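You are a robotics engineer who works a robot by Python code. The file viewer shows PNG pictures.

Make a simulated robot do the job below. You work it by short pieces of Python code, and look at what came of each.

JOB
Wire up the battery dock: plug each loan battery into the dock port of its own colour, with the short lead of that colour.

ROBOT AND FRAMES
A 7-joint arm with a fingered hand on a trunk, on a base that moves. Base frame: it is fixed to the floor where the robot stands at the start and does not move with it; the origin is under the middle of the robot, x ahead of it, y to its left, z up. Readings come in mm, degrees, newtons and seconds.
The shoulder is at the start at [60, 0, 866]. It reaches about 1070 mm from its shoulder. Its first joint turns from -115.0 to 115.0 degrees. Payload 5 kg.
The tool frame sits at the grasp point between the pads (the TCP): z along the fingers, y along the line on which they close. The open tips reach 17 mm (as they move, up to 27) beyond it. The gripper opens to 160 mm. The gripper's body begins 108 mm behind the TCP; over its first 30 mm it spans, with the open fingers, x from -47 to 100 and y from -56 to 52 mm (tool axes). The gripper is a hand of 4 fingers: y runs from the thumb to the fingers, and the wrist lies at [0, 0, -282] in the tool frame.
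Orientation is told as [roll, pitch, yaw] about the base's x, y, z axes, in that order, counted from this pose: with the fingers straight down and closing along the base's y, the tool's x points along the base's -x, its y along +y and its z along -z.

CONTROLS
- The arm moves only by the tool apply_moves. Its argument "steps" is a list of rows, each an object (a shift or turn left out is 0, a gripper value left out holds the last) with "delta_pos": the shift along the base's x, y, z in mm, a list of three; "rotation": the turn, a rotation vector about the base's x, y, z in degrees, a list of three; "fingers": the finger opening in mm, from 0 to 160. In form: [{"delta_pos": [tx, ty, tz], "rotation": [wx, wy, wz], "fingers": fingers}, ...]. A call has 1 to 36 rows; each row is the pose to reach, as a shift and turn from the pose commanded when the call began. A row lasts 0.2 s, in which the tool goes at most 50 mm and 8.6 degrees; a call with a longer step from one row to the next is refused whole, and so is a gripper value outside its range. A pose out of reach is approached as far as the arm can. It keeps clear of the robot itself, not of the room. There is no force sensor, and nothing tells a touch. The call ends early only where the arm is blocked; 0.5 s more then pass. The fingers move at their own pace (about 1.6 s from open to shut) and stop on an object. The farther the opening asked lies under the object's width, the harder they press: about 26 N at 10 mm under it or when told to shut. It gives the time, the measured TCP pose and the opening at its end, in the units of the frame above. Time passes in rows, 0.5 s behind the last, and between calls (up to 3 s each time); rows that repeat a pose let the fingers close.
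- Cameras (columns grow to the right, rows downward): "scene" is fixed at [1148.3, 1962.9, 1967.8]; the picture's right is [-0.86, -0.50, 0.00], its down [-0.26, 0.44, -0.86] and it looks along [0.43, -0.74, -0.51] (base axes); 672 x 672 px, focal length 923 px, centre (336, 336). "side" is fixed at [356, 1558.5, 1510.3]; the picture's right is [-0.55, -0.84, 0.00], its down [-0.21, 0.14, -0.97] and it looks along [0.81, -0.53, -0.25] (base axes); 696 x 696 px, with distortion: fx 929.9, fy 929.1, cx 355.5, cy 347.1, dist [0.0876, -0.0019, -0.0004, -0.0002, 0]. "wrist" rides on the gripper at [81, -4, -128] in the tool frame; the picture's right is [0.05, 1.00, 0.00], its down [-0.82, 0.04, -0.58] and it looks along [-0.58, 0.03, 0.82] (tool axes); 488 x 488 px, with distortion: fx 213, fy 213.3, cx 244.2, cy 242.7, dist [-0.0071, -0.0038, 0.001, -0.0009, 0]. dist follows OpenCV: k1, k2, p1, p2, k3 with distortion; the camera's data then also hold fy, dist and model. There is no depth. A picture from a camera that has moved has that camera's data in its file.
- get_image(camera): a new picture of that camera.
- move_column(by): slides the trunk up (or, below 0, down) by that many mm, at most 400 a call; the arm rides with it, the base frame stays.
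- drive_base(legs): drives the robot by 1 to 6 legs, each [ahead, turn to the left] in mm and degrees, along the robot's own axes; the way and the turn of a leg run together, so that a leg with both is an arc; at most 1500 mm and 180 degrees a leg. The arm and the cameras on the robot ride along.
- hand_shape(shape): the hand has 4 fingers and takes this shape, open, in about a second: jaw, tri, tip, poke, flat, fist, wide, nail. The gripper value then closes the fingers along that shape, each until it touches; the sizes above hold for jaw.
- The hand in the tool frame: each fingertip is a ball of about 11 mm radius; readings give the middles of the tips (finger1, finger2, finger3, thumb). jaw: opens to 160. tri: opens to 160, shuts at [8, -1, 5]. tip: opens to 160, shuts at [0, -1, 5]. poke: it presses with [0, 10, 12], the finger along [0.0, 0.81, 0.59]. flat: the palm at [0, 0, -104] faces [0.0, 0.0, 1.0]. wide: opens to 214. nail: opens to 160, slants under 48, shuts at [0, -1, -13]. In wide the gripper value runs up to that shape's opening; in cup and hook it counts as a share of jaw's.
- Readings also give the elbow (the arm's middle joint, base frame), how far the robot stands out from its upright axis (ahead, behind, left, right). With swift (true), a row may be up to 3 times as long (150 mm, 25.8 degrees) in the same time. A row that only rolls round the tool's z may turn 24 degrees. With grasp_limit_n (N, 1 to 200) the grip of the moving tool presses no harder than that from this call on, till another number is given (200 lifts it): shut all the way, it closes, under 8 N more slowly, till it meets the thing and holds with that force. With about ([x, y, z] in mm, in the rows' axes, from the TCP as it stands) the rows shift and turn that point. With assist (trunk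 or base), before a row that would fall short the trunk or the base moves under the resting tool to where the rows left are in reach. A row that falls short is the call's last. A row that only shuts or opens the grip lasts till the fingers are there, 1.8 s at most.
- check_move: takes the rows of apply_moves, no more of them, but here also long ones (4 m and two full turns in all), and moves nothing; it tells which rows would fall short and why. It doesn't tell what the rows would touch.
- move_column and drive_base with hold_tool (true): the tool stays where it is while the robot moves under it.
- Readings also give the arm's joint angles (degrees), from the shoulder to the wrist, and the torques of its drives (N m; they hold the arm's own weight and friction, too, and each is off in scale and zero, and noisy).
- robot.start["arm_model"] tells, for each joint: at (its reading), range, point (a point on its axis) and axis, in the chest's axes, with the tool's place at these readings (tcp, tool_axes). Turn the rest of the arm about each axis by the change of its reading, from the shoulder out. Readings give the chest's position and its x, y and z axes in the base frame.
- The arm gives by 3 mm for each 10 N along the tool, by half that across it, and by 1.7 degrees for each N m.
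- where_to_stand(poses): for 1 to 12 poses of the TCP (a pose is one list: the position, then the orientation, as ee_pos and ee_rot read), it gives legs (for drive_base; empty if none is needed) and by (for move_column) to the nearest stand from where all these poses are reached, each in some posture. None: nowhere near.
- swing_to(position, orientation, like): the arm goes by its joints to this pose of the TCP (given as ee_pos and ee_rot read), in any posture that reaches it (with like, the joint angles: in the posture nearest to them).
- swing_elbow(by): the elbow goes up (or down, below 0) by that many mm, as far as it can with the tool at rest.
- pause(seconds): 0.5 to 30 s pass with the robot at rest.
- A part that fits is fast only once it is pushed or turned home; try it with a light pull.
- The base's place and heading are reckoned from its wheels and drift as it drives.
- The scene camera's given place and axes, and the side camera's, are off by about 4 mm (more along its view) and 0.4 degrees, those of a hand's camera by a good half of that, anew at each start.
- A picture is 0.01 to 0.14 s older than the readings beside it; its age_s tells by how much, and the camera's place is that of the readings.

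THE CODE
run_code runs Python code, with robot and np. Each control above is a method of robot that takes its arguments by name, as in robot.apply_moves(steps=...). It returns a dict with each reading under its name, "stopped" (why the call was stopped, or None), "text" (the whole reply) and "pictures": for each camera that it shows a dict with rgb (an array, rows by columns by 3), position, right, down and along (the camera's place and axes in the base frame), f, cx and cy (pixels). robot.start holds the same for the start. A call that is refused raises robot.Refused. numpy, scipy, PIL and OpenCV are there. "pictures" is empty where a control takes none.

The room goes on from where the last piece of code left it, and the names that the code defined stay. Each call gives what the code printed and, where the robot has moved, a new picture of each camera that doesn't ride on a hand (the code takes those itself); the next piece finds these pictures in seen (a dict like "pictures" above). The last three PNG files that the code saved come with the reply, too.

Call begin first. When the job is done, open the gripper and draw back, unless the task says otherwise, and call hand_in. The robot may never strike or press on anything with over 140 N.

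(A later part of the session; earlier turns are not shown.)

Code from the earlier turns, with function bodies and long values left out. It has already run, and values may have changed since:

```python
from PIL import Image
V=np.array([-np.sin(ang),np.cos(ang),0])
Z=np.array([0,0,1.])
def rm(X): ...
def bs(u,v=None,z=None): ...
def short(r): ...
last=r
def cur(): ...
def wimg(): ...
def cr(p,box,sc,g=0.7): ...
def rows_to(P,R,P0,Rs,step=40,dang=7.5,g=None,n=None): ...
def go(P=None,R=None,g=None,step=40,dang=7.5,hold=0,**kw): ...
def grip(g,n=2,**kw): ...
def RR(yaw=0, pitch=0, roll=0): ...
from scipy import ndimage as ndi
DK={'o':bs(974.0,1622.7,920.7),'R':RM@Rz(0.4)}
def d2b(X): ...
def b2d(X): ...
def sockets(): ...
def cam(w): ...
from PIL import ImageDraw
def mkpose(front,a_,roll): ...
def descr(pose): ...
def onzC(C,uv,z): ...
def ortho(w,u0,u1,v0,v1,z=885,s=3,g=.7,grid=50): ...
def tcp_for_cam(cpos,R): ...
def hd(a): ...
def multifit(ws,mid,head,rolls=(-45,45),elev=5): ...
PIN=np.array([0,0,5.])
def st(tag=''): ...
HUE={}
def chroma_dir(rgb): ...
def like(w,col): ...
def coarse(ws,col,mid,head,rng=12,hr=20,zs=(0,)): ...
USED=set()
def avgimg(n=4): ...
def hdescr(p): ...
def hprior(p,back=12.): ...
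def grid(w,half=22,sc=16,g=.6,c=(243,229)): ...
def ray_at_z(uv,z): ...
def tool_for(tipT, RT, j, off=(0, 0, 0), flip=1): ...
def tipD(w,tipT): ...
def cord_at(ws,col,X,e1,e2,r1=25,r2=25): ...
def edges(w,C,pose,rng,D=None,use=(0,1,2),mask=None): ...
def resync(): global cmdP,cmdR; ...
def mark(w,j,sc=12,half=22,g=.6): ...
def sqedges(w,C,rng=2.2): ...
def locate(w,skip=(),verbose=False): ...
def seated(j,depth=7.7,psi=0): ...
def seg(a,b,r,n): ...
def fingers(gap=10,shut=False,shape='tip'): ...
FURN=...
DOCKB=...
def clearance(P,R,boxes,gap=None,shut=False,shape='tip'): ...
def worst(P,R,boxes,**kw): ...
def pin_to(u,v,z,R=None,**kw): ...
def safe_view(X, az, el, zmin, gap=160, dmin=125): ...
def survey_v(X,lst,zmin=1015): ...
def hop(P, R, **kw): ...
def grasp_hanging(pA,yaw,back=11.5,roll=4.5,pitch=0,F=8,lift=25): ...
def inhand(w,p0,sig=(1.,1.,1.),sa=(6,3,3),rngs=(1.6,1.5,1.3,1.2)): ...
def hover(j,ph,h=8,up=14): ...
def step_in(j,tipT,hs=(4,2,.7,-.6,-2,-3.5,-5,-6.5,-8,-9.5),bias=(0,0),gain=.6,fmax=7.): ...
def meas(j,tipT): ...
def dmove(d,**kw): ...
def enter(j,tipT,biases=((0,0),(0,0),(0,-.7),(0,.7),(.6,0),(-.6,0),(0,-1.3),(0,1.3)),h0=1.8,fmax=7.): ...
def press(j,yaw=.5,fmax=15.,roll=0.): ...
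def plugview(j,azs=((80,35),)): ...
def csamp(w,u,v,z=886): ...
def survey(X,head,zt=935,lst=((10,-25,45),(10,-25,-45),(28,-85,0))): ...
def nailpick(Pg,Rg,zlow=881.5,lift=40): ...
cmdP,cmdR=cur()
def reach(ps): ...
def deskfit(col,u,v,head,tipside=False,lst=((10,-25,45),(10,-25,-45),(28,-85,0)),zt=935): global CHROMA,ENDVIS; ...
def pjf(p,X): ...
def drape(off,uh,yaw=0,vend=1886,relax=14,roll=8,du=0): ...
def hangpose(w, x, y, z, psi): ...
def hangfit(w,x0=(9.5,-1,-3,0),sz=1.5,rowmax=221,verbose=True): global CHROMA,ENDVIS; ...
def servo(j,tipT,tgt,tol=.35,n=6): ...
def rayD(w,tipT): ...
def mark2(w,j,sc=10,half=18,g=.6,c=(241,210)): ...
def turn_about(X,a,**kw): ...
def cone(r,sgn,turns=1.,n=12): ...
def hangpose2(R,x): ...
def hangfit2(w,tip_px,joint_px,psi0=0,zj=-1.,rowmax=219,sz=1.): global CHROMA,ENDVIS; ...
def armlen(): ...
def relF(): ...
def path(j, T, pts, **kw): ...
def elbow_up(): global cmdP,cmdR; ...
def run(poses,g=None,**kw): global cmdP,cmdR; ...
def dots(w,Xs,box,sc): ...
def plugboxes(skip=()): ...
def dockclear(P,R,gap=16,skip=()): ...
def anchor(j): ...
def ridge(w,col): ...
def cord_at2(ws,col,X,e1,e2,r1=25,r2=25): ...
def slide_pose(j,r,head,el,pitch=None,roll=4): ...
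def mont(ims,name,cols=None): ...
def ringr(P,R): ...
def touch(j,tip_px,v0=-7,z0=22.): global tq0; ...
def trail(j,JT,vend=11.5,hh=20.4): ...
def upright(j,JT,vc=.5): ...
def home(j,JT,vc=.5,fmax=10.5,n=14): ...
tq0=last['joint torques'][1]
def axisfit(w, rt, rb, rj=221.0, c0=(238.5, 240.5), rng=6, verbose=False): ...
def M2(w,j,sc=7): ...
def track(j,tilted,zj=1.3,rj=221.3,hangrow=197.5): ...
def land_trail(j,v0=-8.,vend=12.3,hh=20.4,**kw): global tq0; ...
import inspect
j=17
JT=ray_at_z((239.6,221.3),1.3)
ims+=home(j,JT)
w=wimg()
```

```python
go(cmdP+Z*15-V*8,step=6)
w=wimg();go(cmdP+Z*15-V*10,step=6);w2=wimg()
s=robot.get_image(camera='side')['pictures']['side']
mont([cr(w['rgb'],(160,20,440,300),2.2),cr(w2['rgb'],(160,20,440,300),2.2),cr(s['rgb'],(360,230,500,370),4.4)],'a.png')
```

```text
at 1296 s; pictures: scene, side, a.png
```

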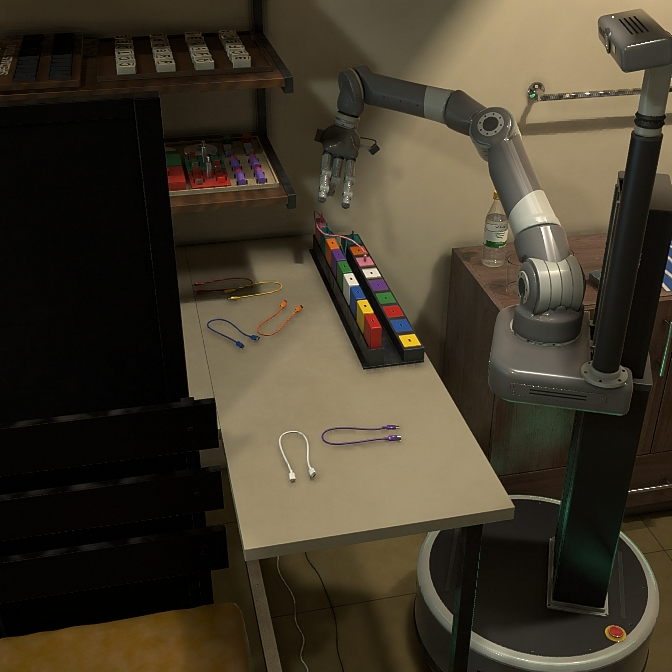

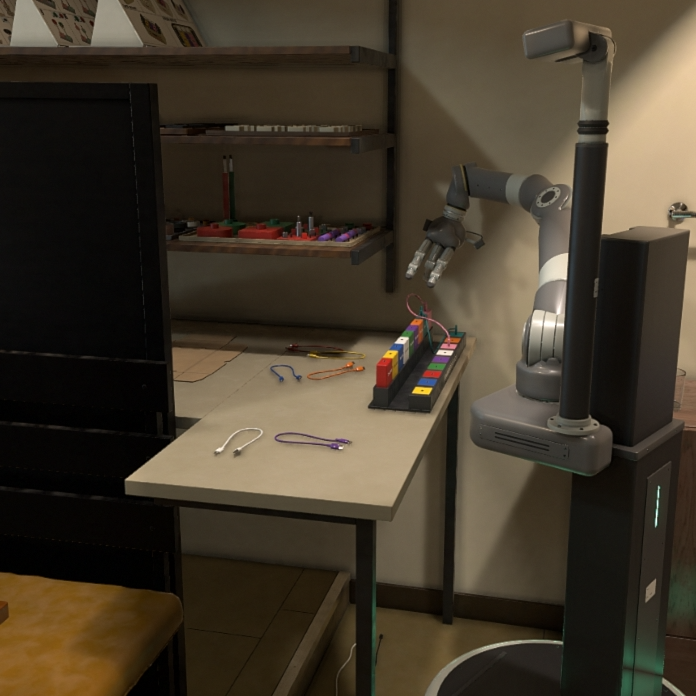

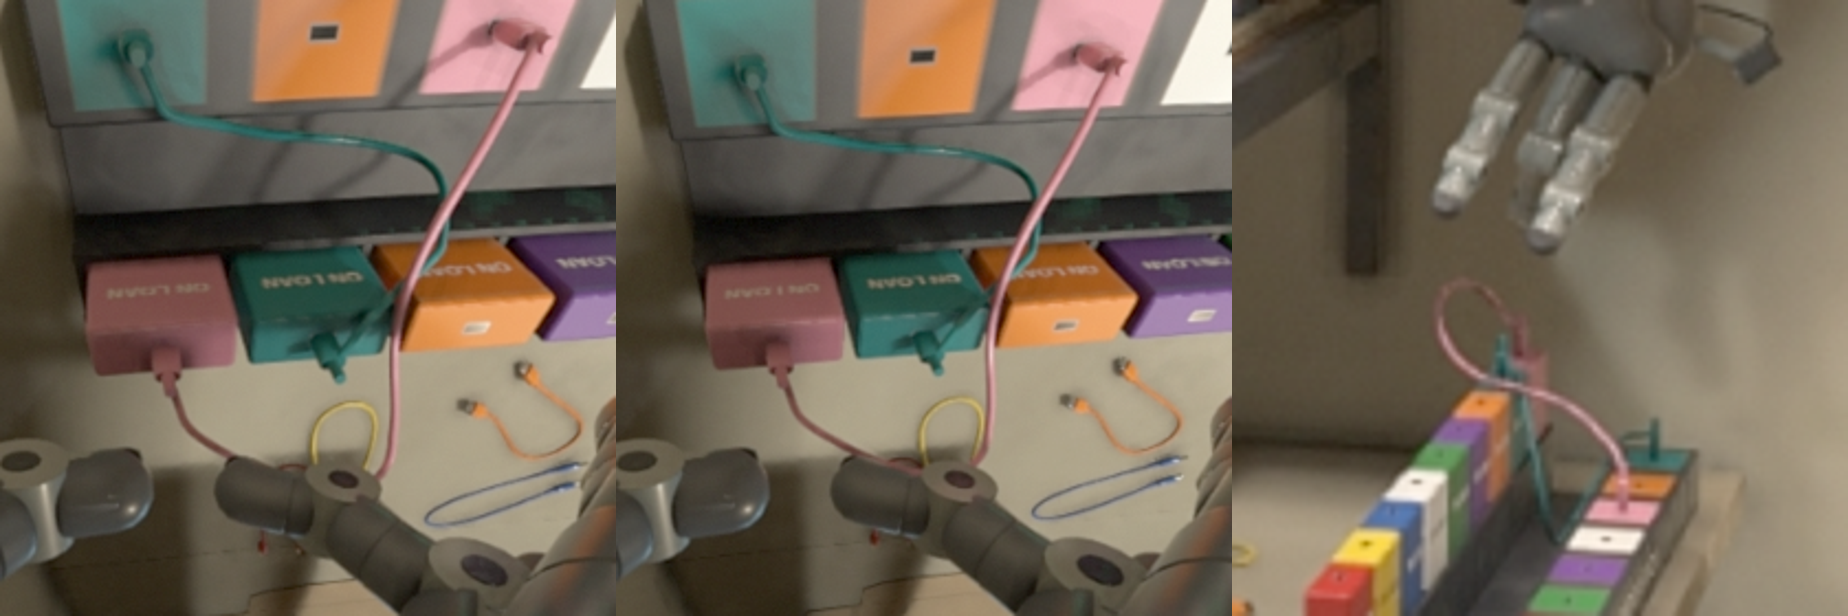

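```python
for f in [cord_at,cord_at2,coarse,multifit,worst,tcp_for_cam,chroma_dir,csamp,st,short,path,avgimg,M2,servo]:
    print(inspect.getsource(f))
print(PIN,HUE,FURN,DOCKB)
go(bs(1400,1680,1110),RR(-6,12,3))
go(bs(1130,1830,1060),RR(0,15,0),hold=1);w=wimg();st('view')
mont([w['rgb'],ortho(w,1020,1480,1740,2100,s=2.5)],'a.png')
```

```text
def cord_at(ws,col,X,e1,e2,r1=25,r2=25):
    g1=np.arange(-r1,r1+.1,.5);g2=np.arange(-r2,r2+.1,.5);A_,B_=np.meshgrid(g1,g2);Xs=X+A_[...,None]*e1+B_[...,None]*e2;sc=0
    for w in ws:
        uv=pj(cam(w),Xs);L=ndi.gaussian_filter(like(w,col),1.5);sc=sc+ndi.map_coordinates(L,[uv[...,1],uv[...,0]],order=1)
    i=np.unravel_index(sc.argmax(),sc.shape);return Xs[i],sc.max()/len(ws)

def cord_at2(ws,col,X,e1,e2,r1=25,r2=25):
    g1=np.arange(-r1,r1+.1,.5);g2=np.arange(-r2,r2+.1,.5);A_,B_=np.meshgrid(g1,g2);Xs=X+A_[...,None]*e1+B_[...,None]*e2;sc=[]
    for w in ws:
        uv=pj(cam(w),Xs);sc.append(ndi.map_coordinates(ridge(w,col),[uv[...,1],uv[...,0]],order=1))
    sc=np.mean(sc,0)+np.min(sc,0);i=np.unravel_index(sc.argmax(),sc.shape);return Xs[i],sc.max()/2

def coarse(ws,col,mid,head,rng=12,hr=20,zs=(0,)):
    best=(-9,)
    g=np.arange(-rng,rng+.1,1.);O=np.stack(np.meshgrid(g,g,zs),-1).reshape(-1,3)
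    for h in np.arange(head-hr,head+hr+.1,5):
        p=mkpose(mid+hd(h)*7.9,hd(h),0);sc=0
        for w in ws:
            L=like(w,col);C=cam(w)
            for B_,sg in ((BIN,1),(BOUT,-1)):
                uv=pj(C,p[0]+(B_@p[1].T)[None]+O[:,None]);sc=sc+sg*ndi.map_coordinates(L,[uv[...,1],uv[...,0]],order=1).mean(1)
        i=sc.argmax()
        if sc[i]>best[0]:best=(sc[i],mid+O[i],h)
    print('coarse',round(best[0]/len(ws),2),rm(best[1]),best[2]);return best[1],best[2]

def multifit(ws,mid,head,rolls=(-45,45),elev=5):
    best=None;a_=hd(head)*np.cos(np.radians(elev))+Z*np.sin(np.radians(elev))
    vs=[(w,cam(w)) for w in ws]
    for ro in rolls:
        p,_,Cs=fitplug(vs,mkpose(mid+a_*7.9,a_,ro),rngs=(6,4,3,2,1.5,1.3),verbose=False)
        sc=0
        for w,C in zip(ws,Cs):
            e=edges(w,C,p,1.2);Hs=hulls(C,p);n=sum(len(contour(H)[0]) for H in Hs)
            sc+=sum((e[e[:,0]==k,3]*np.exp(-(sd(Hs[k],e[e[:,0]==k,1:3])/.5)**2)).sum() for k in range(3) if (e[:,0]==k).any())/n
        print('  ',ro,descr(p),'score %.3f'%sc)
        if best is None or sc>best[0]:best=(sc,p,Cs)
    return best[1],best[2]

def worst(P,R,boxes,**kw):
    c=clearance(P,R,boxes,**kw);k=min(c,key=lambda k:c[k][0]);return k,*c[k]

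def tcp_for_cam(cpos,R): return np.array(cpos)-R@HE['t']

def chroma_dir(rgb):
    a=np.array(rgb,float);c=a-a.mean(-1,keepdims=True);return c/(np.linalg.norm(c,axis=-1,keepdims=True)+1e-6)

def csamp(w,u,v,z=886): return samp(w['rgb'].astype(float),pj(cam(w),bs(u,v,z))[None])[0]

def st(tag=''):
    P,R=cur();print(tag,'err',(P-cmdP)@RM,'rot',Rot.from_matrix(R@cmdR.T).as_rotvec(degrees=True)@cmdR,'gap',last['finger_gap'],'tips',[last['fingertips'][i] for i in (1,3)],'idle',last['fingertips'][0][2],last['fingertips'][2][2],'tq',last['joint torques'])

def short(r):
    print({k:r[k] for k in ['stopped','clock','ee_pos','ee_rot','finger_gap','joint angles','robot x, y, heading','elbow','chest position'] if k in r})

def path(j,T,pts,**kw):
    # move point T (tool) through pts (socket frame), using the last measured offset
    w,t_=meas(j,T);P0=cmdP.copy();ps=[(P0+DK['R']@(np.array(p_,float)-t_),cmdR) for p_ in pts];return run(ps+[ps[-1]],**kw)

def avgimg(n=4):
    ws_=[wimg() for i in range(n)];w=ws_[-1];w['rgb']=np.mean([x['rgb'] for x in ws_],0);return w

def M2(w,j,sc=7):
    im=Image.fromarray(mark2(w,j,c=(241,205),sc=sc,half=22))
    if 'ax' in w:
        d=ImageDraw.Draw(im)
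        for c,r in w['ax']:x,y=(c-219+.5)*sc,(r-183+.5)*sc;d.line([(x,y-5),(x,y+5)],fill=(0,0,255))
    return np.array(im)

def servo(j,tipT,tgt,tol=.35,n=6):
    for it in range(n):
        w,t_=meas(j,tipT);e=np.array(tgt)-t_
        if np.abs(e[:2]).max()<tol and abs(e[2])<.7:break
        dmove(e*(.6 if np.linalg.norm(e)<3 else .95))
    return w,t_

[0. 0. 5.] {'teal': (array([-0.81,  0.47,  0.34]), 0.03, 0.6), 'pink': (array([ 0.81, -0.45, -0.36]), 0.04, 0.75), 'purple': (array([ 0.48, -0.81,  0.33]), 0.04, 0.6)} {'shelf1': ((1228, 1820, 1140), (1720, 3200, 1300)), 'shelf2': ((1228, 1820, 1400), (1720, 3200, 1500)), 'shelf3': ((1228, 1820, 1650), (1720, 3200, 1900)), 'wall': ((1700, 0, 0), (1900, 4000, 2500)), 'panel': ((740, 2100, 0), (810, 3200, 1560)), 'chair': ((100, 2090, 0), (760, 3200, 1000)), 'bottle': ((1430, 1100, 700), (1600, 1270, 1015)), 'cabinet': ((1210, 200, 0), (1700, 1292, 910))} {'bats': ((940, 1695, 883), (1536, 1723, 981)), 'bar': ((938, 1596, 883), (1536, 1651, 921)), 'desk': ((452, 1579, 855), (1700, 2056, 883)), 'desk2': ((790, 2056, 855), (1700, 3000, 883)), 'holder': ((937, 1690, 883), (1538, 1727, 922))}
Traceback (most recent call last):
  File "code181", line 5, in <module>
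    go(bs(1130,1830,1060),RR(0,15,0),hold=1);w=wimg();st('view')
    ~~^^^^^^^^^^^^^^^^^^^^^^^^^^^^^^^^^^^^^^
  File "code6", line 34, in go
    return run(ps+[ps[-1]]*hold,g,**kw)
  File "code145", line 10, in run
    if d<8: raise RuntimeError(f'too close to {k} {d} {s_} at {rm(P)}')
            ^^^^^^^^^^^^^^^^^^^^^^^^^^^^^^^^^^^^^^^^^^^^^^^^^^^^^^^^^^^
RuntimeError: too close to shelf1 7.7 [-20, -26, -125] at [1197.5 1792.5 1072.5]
at 1297 s; pictures: scene, side
```

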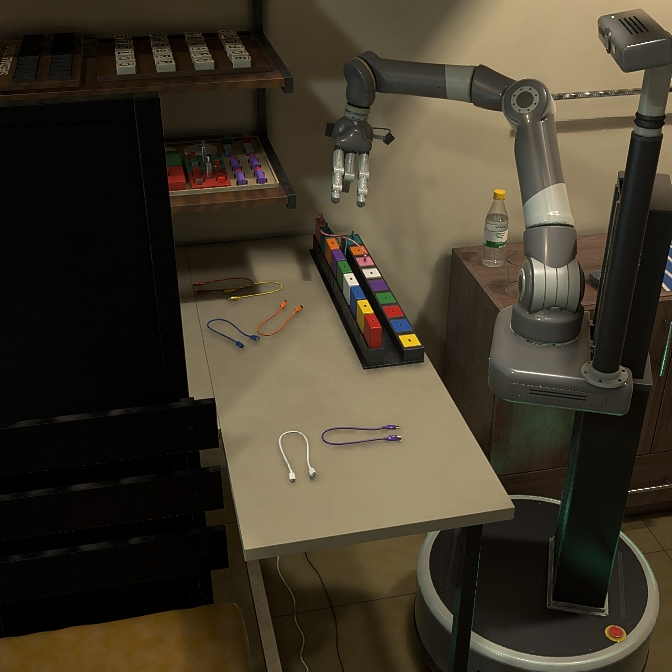

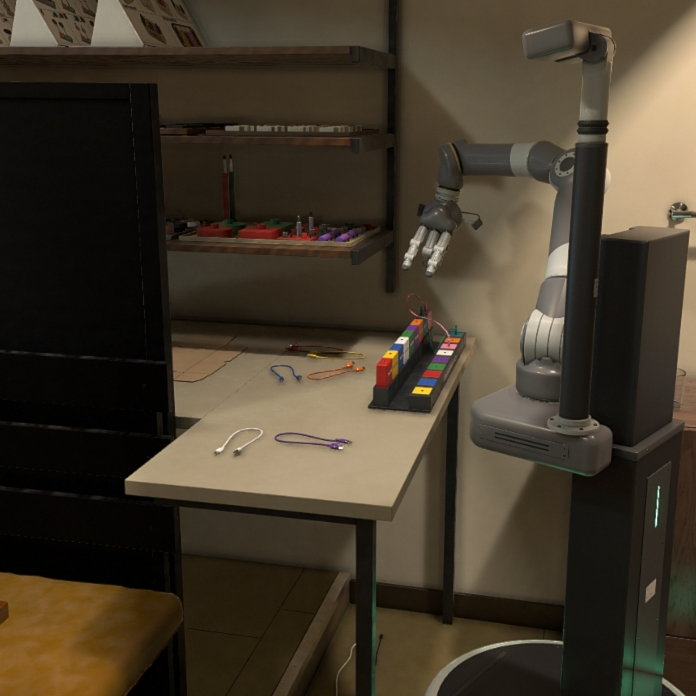

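```python
go(bs(1130,1720,1090),RR(0,12,0))
go(bs(1120,1850,1000),RR(0,10,0),hold=1);w=wimg();st('view');print(last['joint angles'])
mont([w['rgb'],ortho(w,1020,1480,1740,2100,s=2.5)],'a.png')
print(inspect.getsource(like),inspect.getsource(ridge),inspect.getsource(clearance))
```

```text
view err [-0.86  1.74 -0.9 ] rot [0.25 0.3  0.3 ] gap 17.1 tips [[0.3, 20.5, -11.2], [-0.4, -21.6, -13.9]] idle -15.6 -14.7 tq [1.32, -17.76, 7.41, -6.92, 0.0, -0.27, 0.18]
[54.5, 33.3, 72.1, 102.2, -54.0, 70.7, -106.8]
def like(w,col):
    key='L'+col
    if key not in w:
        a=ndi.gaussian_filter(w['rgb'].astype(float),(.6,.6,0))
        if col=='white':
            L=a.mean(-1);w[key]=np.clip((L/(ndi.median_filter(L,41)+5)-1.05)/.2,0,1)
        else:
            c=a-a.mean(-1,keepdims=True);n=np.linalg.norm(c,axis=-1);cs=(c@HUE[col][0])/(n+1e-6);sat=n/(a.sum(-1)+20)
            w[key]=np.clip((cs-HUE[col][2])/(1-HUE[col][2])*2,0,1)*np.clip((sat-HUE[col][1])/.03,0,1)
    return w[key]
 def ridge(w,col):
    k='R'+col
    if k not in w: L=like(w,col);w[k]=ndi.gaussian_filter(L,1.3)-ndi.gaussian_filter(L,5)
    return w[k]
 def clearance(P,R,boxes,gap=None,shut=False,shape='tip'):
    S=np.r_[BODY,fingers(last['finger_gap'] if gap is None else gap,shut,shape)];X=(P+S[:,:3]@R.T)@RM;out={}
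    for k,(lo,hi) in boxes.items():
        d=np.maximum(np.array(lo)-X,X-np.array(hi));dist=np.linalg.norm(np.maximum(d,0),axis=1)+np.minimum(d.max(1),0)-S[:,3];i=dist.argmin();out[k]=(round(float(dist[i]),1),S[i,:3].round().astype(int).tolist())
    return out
at 1300 s; pictures: scene, side, a.png
```

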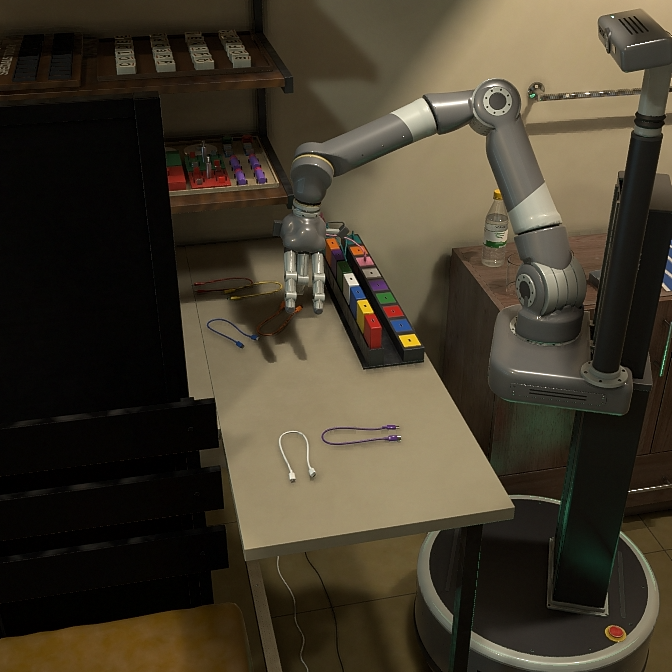

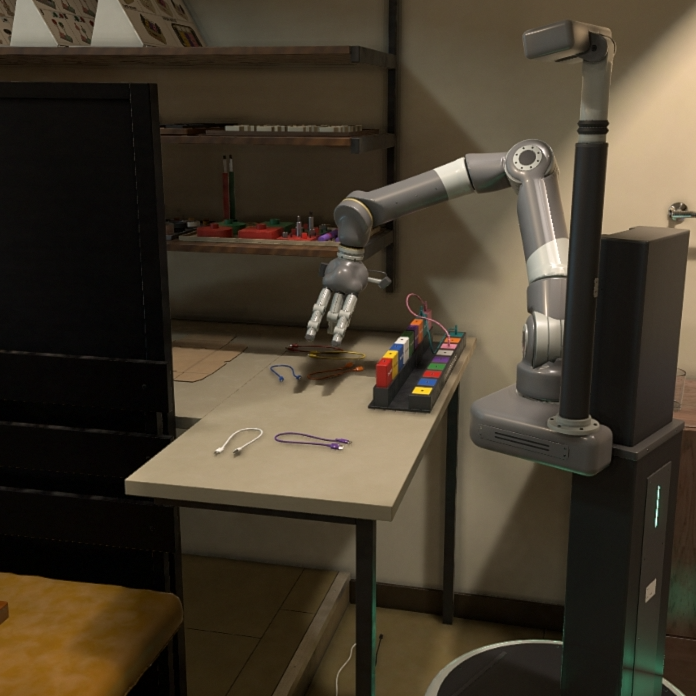

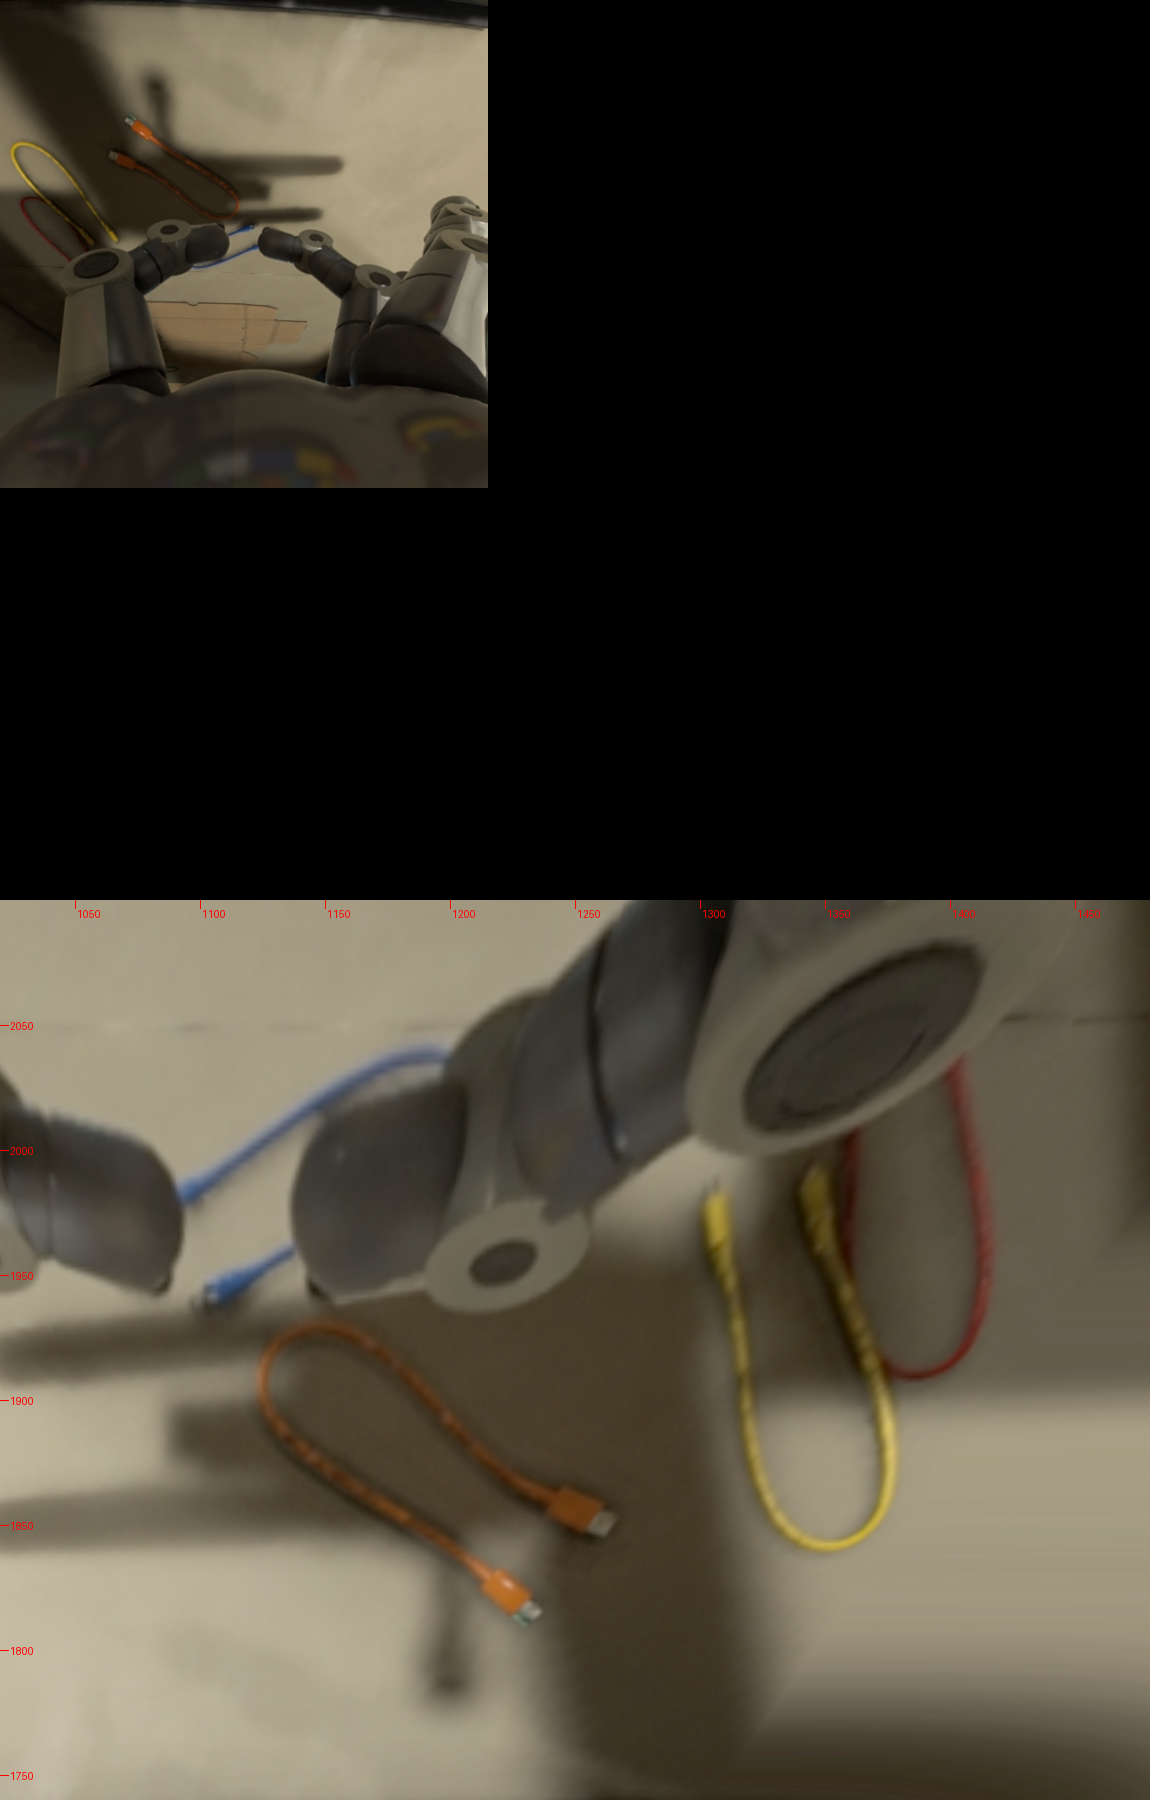

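```python
for col,(u_,v_) in dict(orange=(1221,1823),blue=(1114,1946),yellow=(1306,1972),red=(1414,1960)).items():
    c=csamp(w,u_,v_,887);print(col,c,chroma_dir(c))
HUE['orange']=(chroma_dir(csamp(w,1221,1823,888)),.13,.85)
HUE['blue']=(chroma_dir(csamp(w,1114,1946,888)),.04,.6)
def cordpick(u,v,yaw,pitch=0,roll=1.5,z=881.5,g=16,lift=12):
    R=RR(yaw,pitch,roll);N=np.array([0,0,-1.])
    P=bs(u,v,z)
    go(P+Z*45,R,g=g);go(P+Z*20,step=12,hold=1);w0=wimg()
    go(P,step=5,hold=1);w1=wimg();st('down')
    grip(0,4,grasp_limit_n=5);w2=wimg();st('shut')
    go(cmdP+Z*lift,step=6,hold=1);w3=wimg()
    return [cr(w,(164,130,324,290),3) for w in (w0,w1,w2,w3)]
ims=cordpick(1125,1907,-3)
mont(ims,'a.png')
```

```text
orange [162.7   79.7   21.81] [ 0.75 -0.08 -0.66]
blue [33.58 57.38 96.04] [-0.64 -0.11  0.76]
yellow [144.3  118.34  31.  ] [ 0.55  0.24 -0.8 ]
red [80.46 40.89 31.45] [ 0.8  -0.27 -0.53]
down err [-1.9 -1.2 -1.8] rot [ 0.2   0.5  -0.09] gap 16.6 tips [[0.0, 18.9, -10.8], [0.1, -21.5, -13.7]] idle -15.6 -14.7 tq [0.95, -25.5, 8.1, -5.79, -0.05, 0.03, 0.15]
shut err [-3.04 -0.96 -0.6 ] rot [ 0.    0.2  -0.09] gap 0.0 tips [[0.2, 6.7, -11.0], [-0.1, -11.7, -12.8]] idle -5.1 -5.2 tq [2.12, -24.0, 7.16, -5.7, -0.92, 0.06, 0.11]
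at 1306 s; pictures: scene, side, a.png
```

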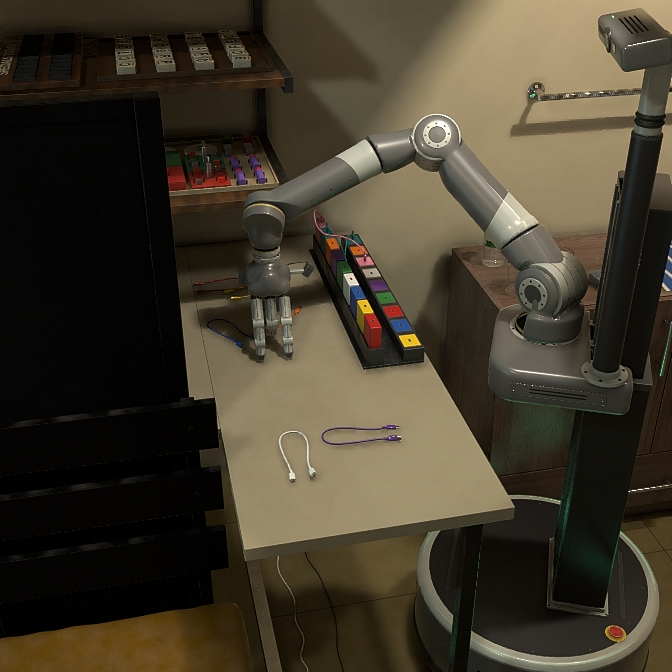

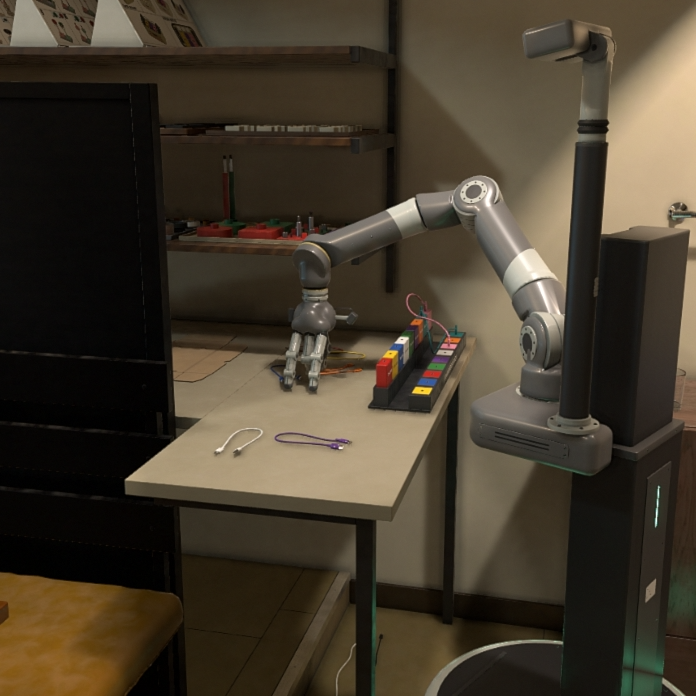

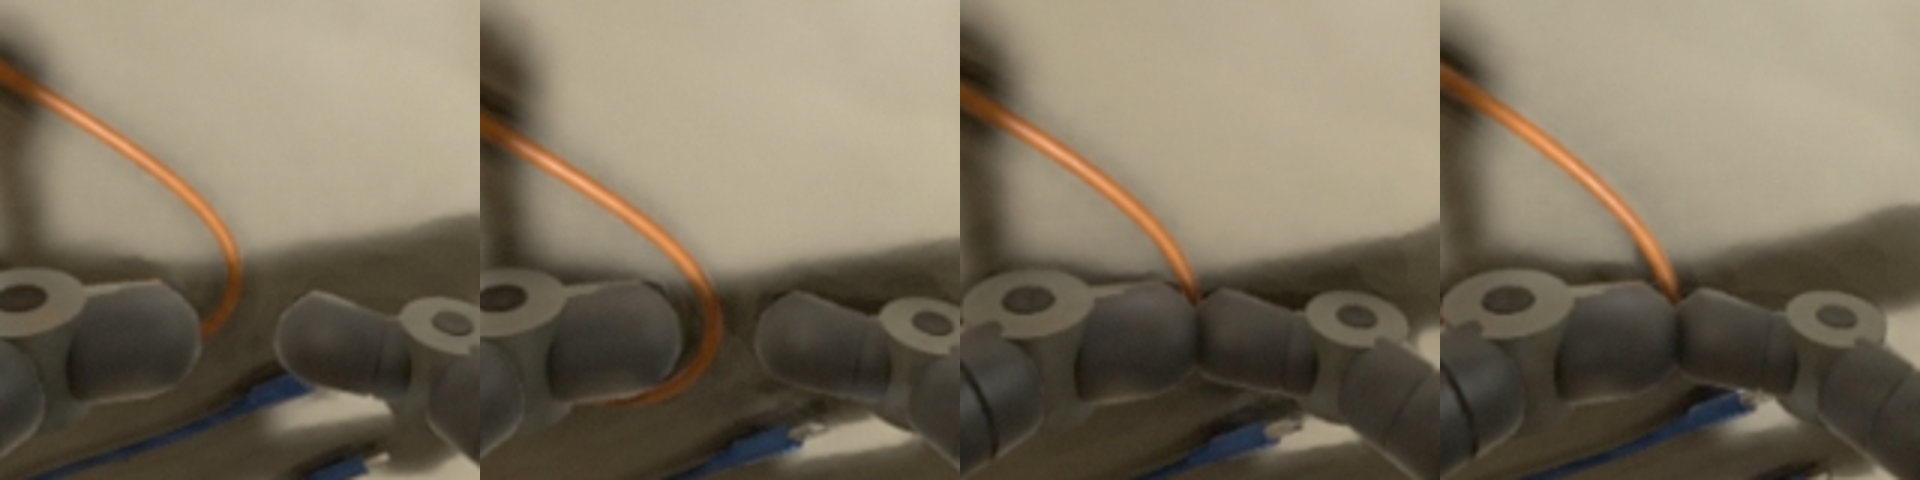

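```python
def way(pts,step=25,dang=6,hold=1):
    ps=[];p0=(cmdP,cmdR)
    for p in pts: ps+=rows_to(p[0],p[1],*p0,step,dang);p0=p
    ps+=[ps[-1]]*hold
    for i in range(0,len(ps),36): r=run(ps[i:i+36])
    return r
way([(bs(1060,1840,905),RR(0,0,1.5)),(bs(980,1815,905),RR(-10,0,1.5)),(bs(940,1850,900),RR(-30,0,1.5)),(bs(920,1920,895),RR(-50,0,1.5)),(bs(912,1975,890),RR(-55,0,1.5))])
w0=wimg()
go(bs(912,1975,883),step=4,hold=1);grip(16,4,grasp_limit_n=200);go(cmdP+Z*40,step=10)
go(bs(940,1900,990),RR(0,5,0),hold=1);w=wimg()
mont([w0['rgb'],w['rgb'],ortho(w,800,1100,1740,2040,s=2.5)],'a.png')
```

```text
at 1317 s; pictures: scene, side, a.png
```

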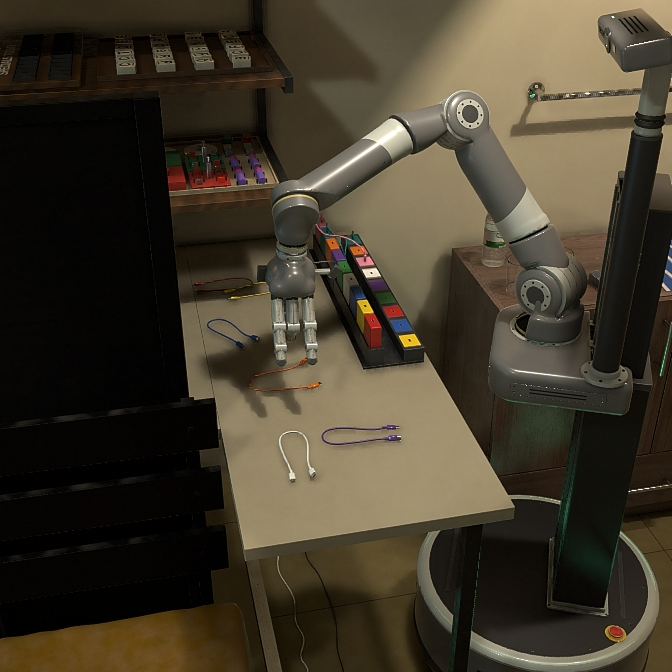

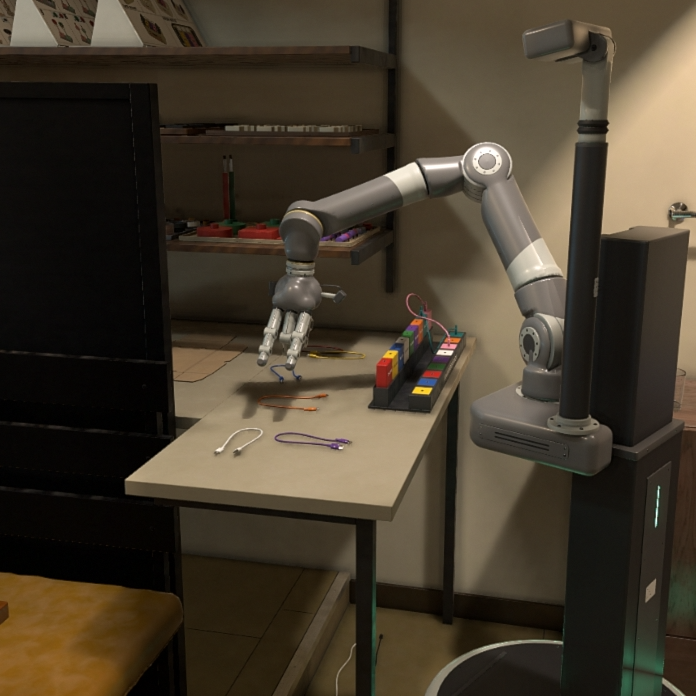

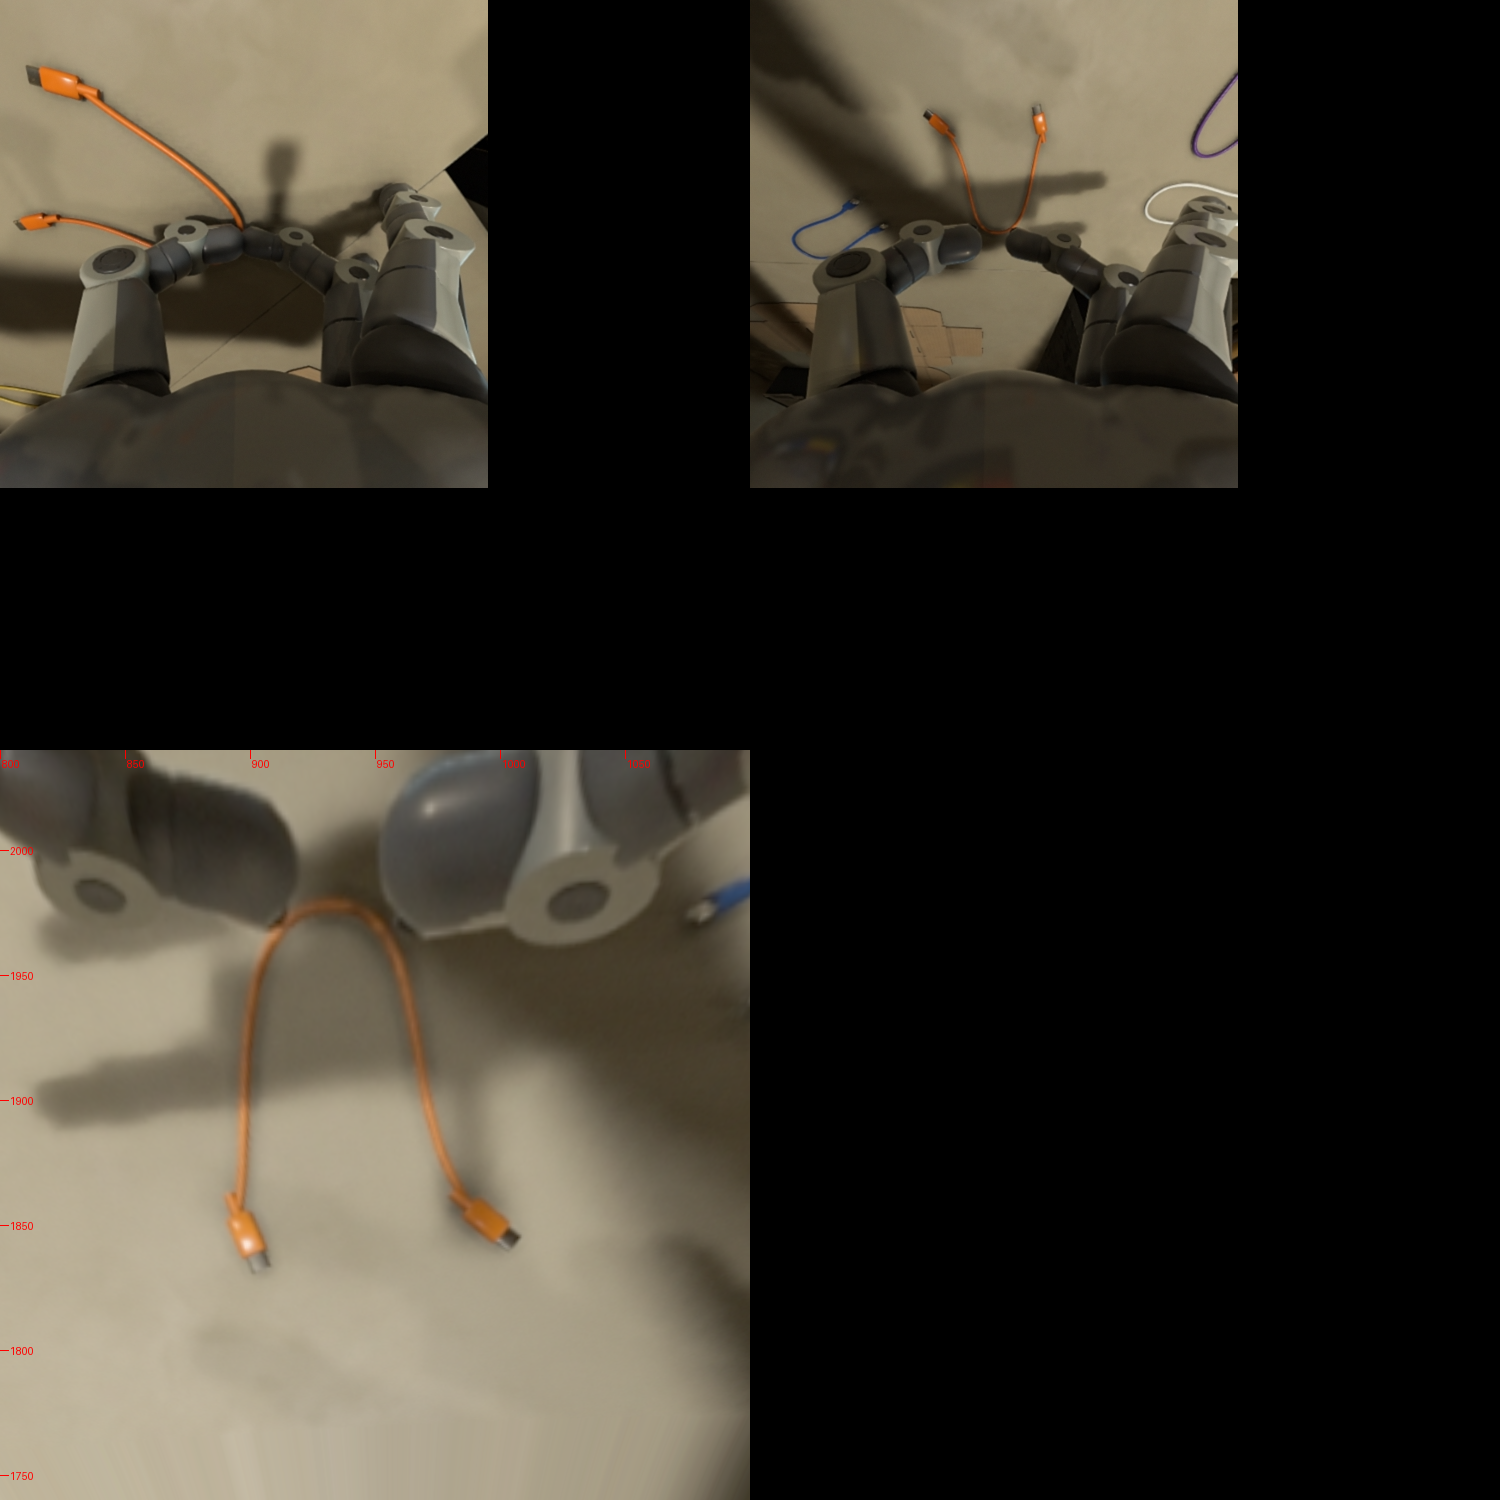

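```python
p=deskfit('orange',995,1852,320,tipside=True)
print(descr(p));print(last['joint angles'])
w=wimg();mont([ortho(w,960,1030,1825,1895,z=885,s=10,grid=10)],'a.png')
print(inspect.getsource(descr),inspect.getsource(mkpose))
```

```text
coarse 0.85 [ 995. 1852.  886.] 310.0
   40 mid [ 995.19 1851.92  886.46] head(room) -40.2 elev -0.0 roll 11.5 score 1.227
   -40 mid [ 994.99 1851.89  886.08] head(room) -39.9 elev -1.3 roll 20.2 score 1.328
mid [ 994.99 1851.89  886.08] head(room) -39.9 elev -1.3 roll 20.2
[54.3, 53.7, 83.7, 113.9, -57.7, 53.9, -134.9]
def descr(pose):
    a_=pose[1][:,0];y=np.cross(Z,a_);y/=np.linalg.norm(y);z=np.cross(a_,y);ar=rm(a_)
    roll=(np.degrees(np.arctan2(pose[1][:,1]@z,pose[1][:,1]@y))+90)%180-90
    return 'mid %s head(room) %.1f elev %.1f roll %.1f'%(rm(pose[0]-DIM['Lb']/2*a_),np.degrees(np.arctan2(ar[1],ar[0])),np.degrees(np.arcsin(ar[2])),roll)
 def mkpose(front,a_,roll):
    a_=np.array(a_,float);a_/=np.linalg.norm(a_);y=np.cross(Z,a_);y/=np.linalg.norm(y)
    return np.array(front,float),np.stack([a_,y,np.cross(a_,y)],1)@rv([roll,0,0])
at 1321 s; pictures: scene, side, fit.png, a.png
```

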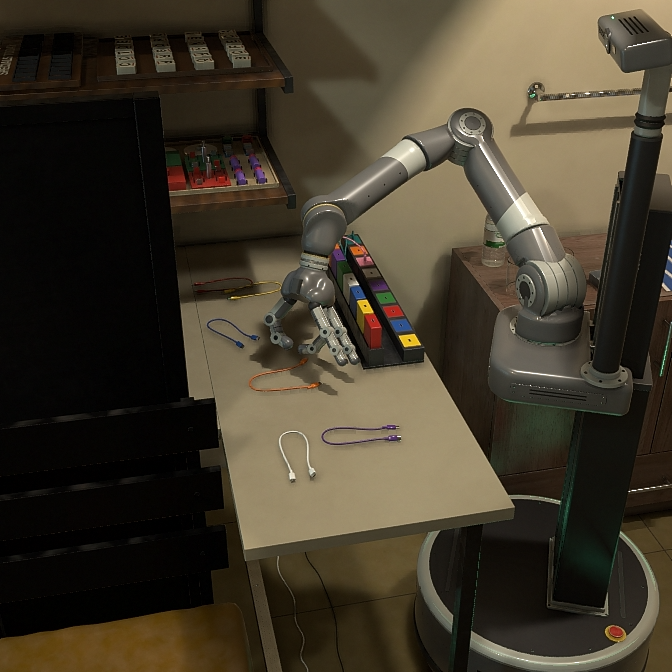

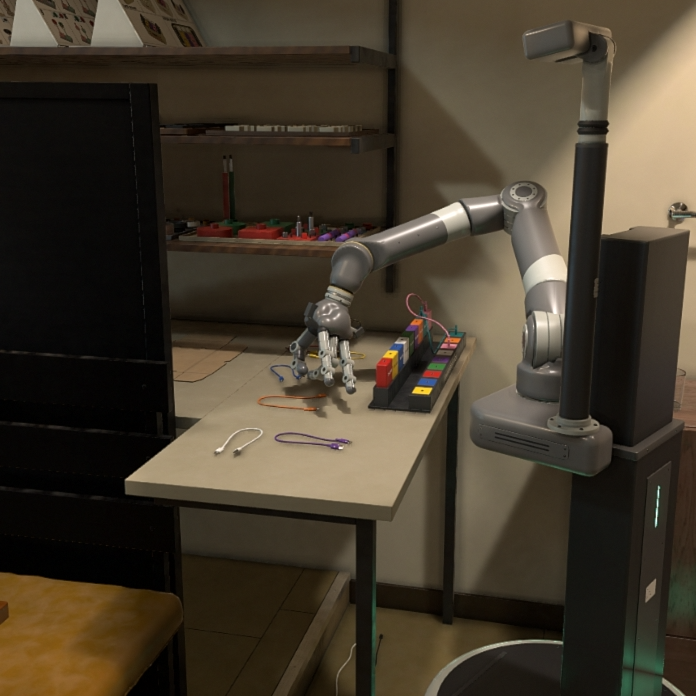

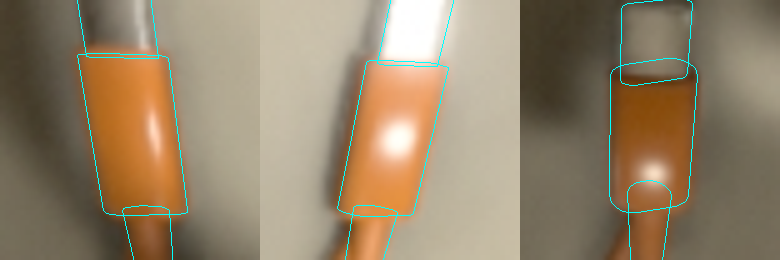

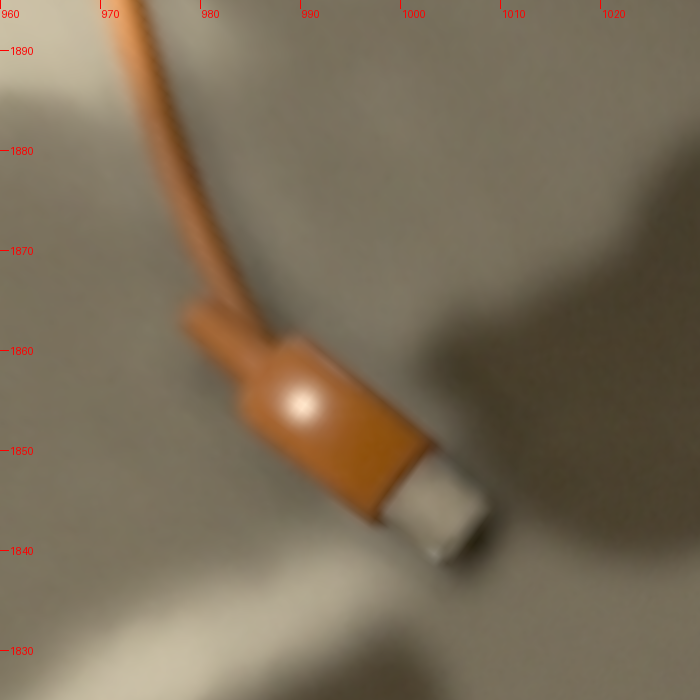

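```python
def stubpick(p,ch,th,pitch=0,roll=1.5,back=9.5,z=881.5,lift=45):
    J=p[0]-15.4*p[1][:,0];q=rm(J-hd(ch)*back)
    yaw=(th+90+270)%360-270
    if yaw>62:yaw-=360
    R=RR(yaw,pitch,roll);P=bs(q[0],q[1],z)
    off=R@np.array([0,0,1.]);P=P-(off-Z*(off@Z))*(-3.5)   # cord sits ~3.5 mm above the nail tips
    print('yaw',yaw,dockclear(P,R,16))
    go(P+Z*50,R,g=16);go(P+Z*20,step=12,hold=2);w0=wimg()
    e=cur()[0]-cmdP;e[2]=0
    go(P-e*.7,step=5,hold=1);w1=wimg();st('down');print('at',rm(cur()[0]),'want',rm(P))
    grip(0,4,grasp_limit_n=5);w2=wimg();st('shut')
    go(cmdP+Z*lift,step=6,hold=1);w3=wimg()
    return [grid(w['rgb'],(205,170,285,250),6) for w in (w0,w1,w2,w3)]
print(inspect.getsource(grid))
ims=stubpick(p,300,314)
mont(ims,'a.png')
```

```text
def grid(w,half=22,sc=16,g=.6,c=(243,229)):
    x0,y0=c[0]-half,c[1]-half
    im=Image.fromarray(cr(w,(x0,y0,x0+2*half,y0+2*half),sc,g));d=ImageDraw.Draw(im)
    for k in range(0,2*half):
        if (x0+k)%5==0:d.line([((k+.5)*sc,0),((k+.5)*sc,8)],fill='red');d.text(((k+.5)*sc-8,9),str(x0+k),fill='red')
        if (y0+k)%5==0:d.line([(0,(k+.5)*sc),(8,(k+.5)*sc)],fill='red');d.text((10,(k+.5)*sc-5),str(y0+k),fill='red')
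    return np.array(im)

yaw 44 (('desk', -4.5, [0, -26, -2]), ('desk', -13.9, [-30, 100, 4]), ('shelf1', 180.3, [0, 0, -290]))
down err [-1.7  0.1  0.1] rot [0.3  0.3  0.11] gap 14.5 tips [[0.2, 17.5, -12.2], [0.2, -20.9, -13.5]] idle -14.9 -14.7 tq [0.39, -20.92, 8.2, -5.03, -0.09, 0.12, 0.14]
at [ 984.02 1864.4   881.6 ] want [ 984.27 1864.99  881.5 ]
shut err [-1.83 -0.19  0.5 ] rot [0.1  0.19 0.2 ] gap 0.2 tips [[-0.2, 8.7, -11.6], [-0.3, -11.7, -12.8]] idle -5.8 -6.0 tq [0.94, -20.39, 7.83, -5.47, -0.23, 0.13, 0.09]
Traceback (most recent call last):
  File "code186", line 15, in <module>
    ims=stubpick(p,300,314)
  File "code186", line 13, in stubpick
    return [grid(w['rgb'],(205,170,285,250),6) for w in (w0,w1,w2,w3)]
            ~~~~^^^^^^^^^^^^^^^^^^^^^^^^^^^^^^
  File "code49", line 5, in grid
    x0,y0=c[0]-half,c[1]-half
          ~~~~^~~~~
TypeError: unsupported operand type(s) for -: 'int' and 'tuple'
at 1329 s; pictures: scene, side
```

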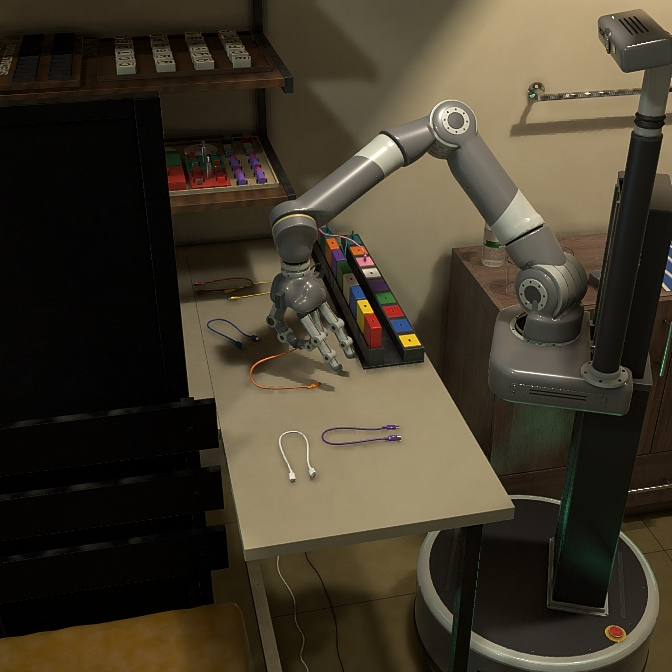

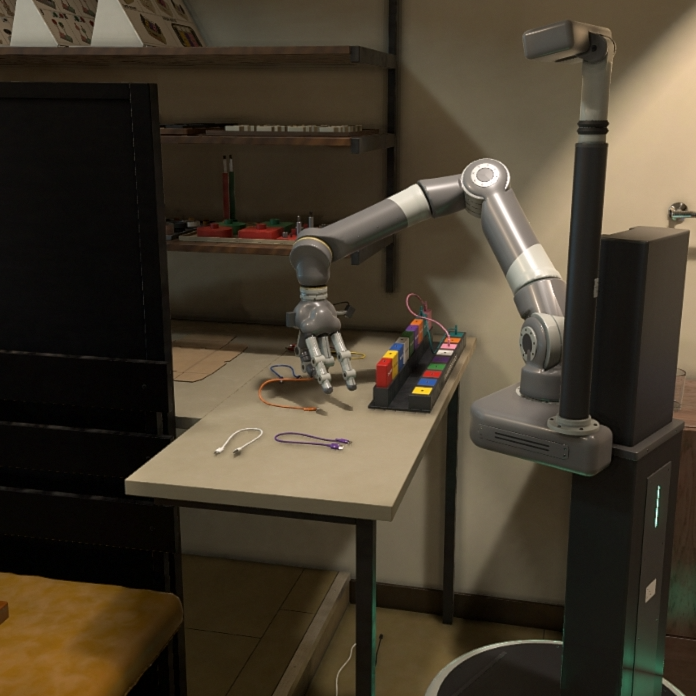

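```python
def G(w,sc=6,half=40,c=(243,212)): return grid(w['rgb'],half=half,sc=sc,c=c)
def stubpick(p,ch,th,pitch=0,roll=1.5,back=9.5,z=881.5,lift=45,yaw=None):
    J=p[0]-15.4*p[1][:,0];q=rm(J-hd(ch)*back)
    if yaw is None:
        yaw=(th+90+270)%360-270
        if yaw>62:yaw-=360
    R=RR(yaw,pitch,roll);P=bs(q[0],q[1],z)
    off=R@np.array([0,0,1.]);P=P+(off-Z*(off@Z))*3.5
    print('yaw',yaw,dockclear(P,R,16))
    go(P+Z*50,R,g=16);go(P+Z*20,step=12,hold=2);w0=wimg()
    e=cur()[0]-cmdP;e[2]=0
    go(P-e*.7,step=5,hold=1);w1=wimg();st('down');print('at',rm(cur()[0]),'want',rm(P))
    grip(0,4,grasp_limit_n=5);w2=wimg();st('shut')
    go(cmdP+Z*lift,step=6,hold=1);w3=wimg()
    return [G(w) for w in (w0,w1,w2,w3)]
w=avgimg(2);mont([w['rgb'],G(w,10)],'a.png')
```

```text
at 1329 s; pictures: a.png
```

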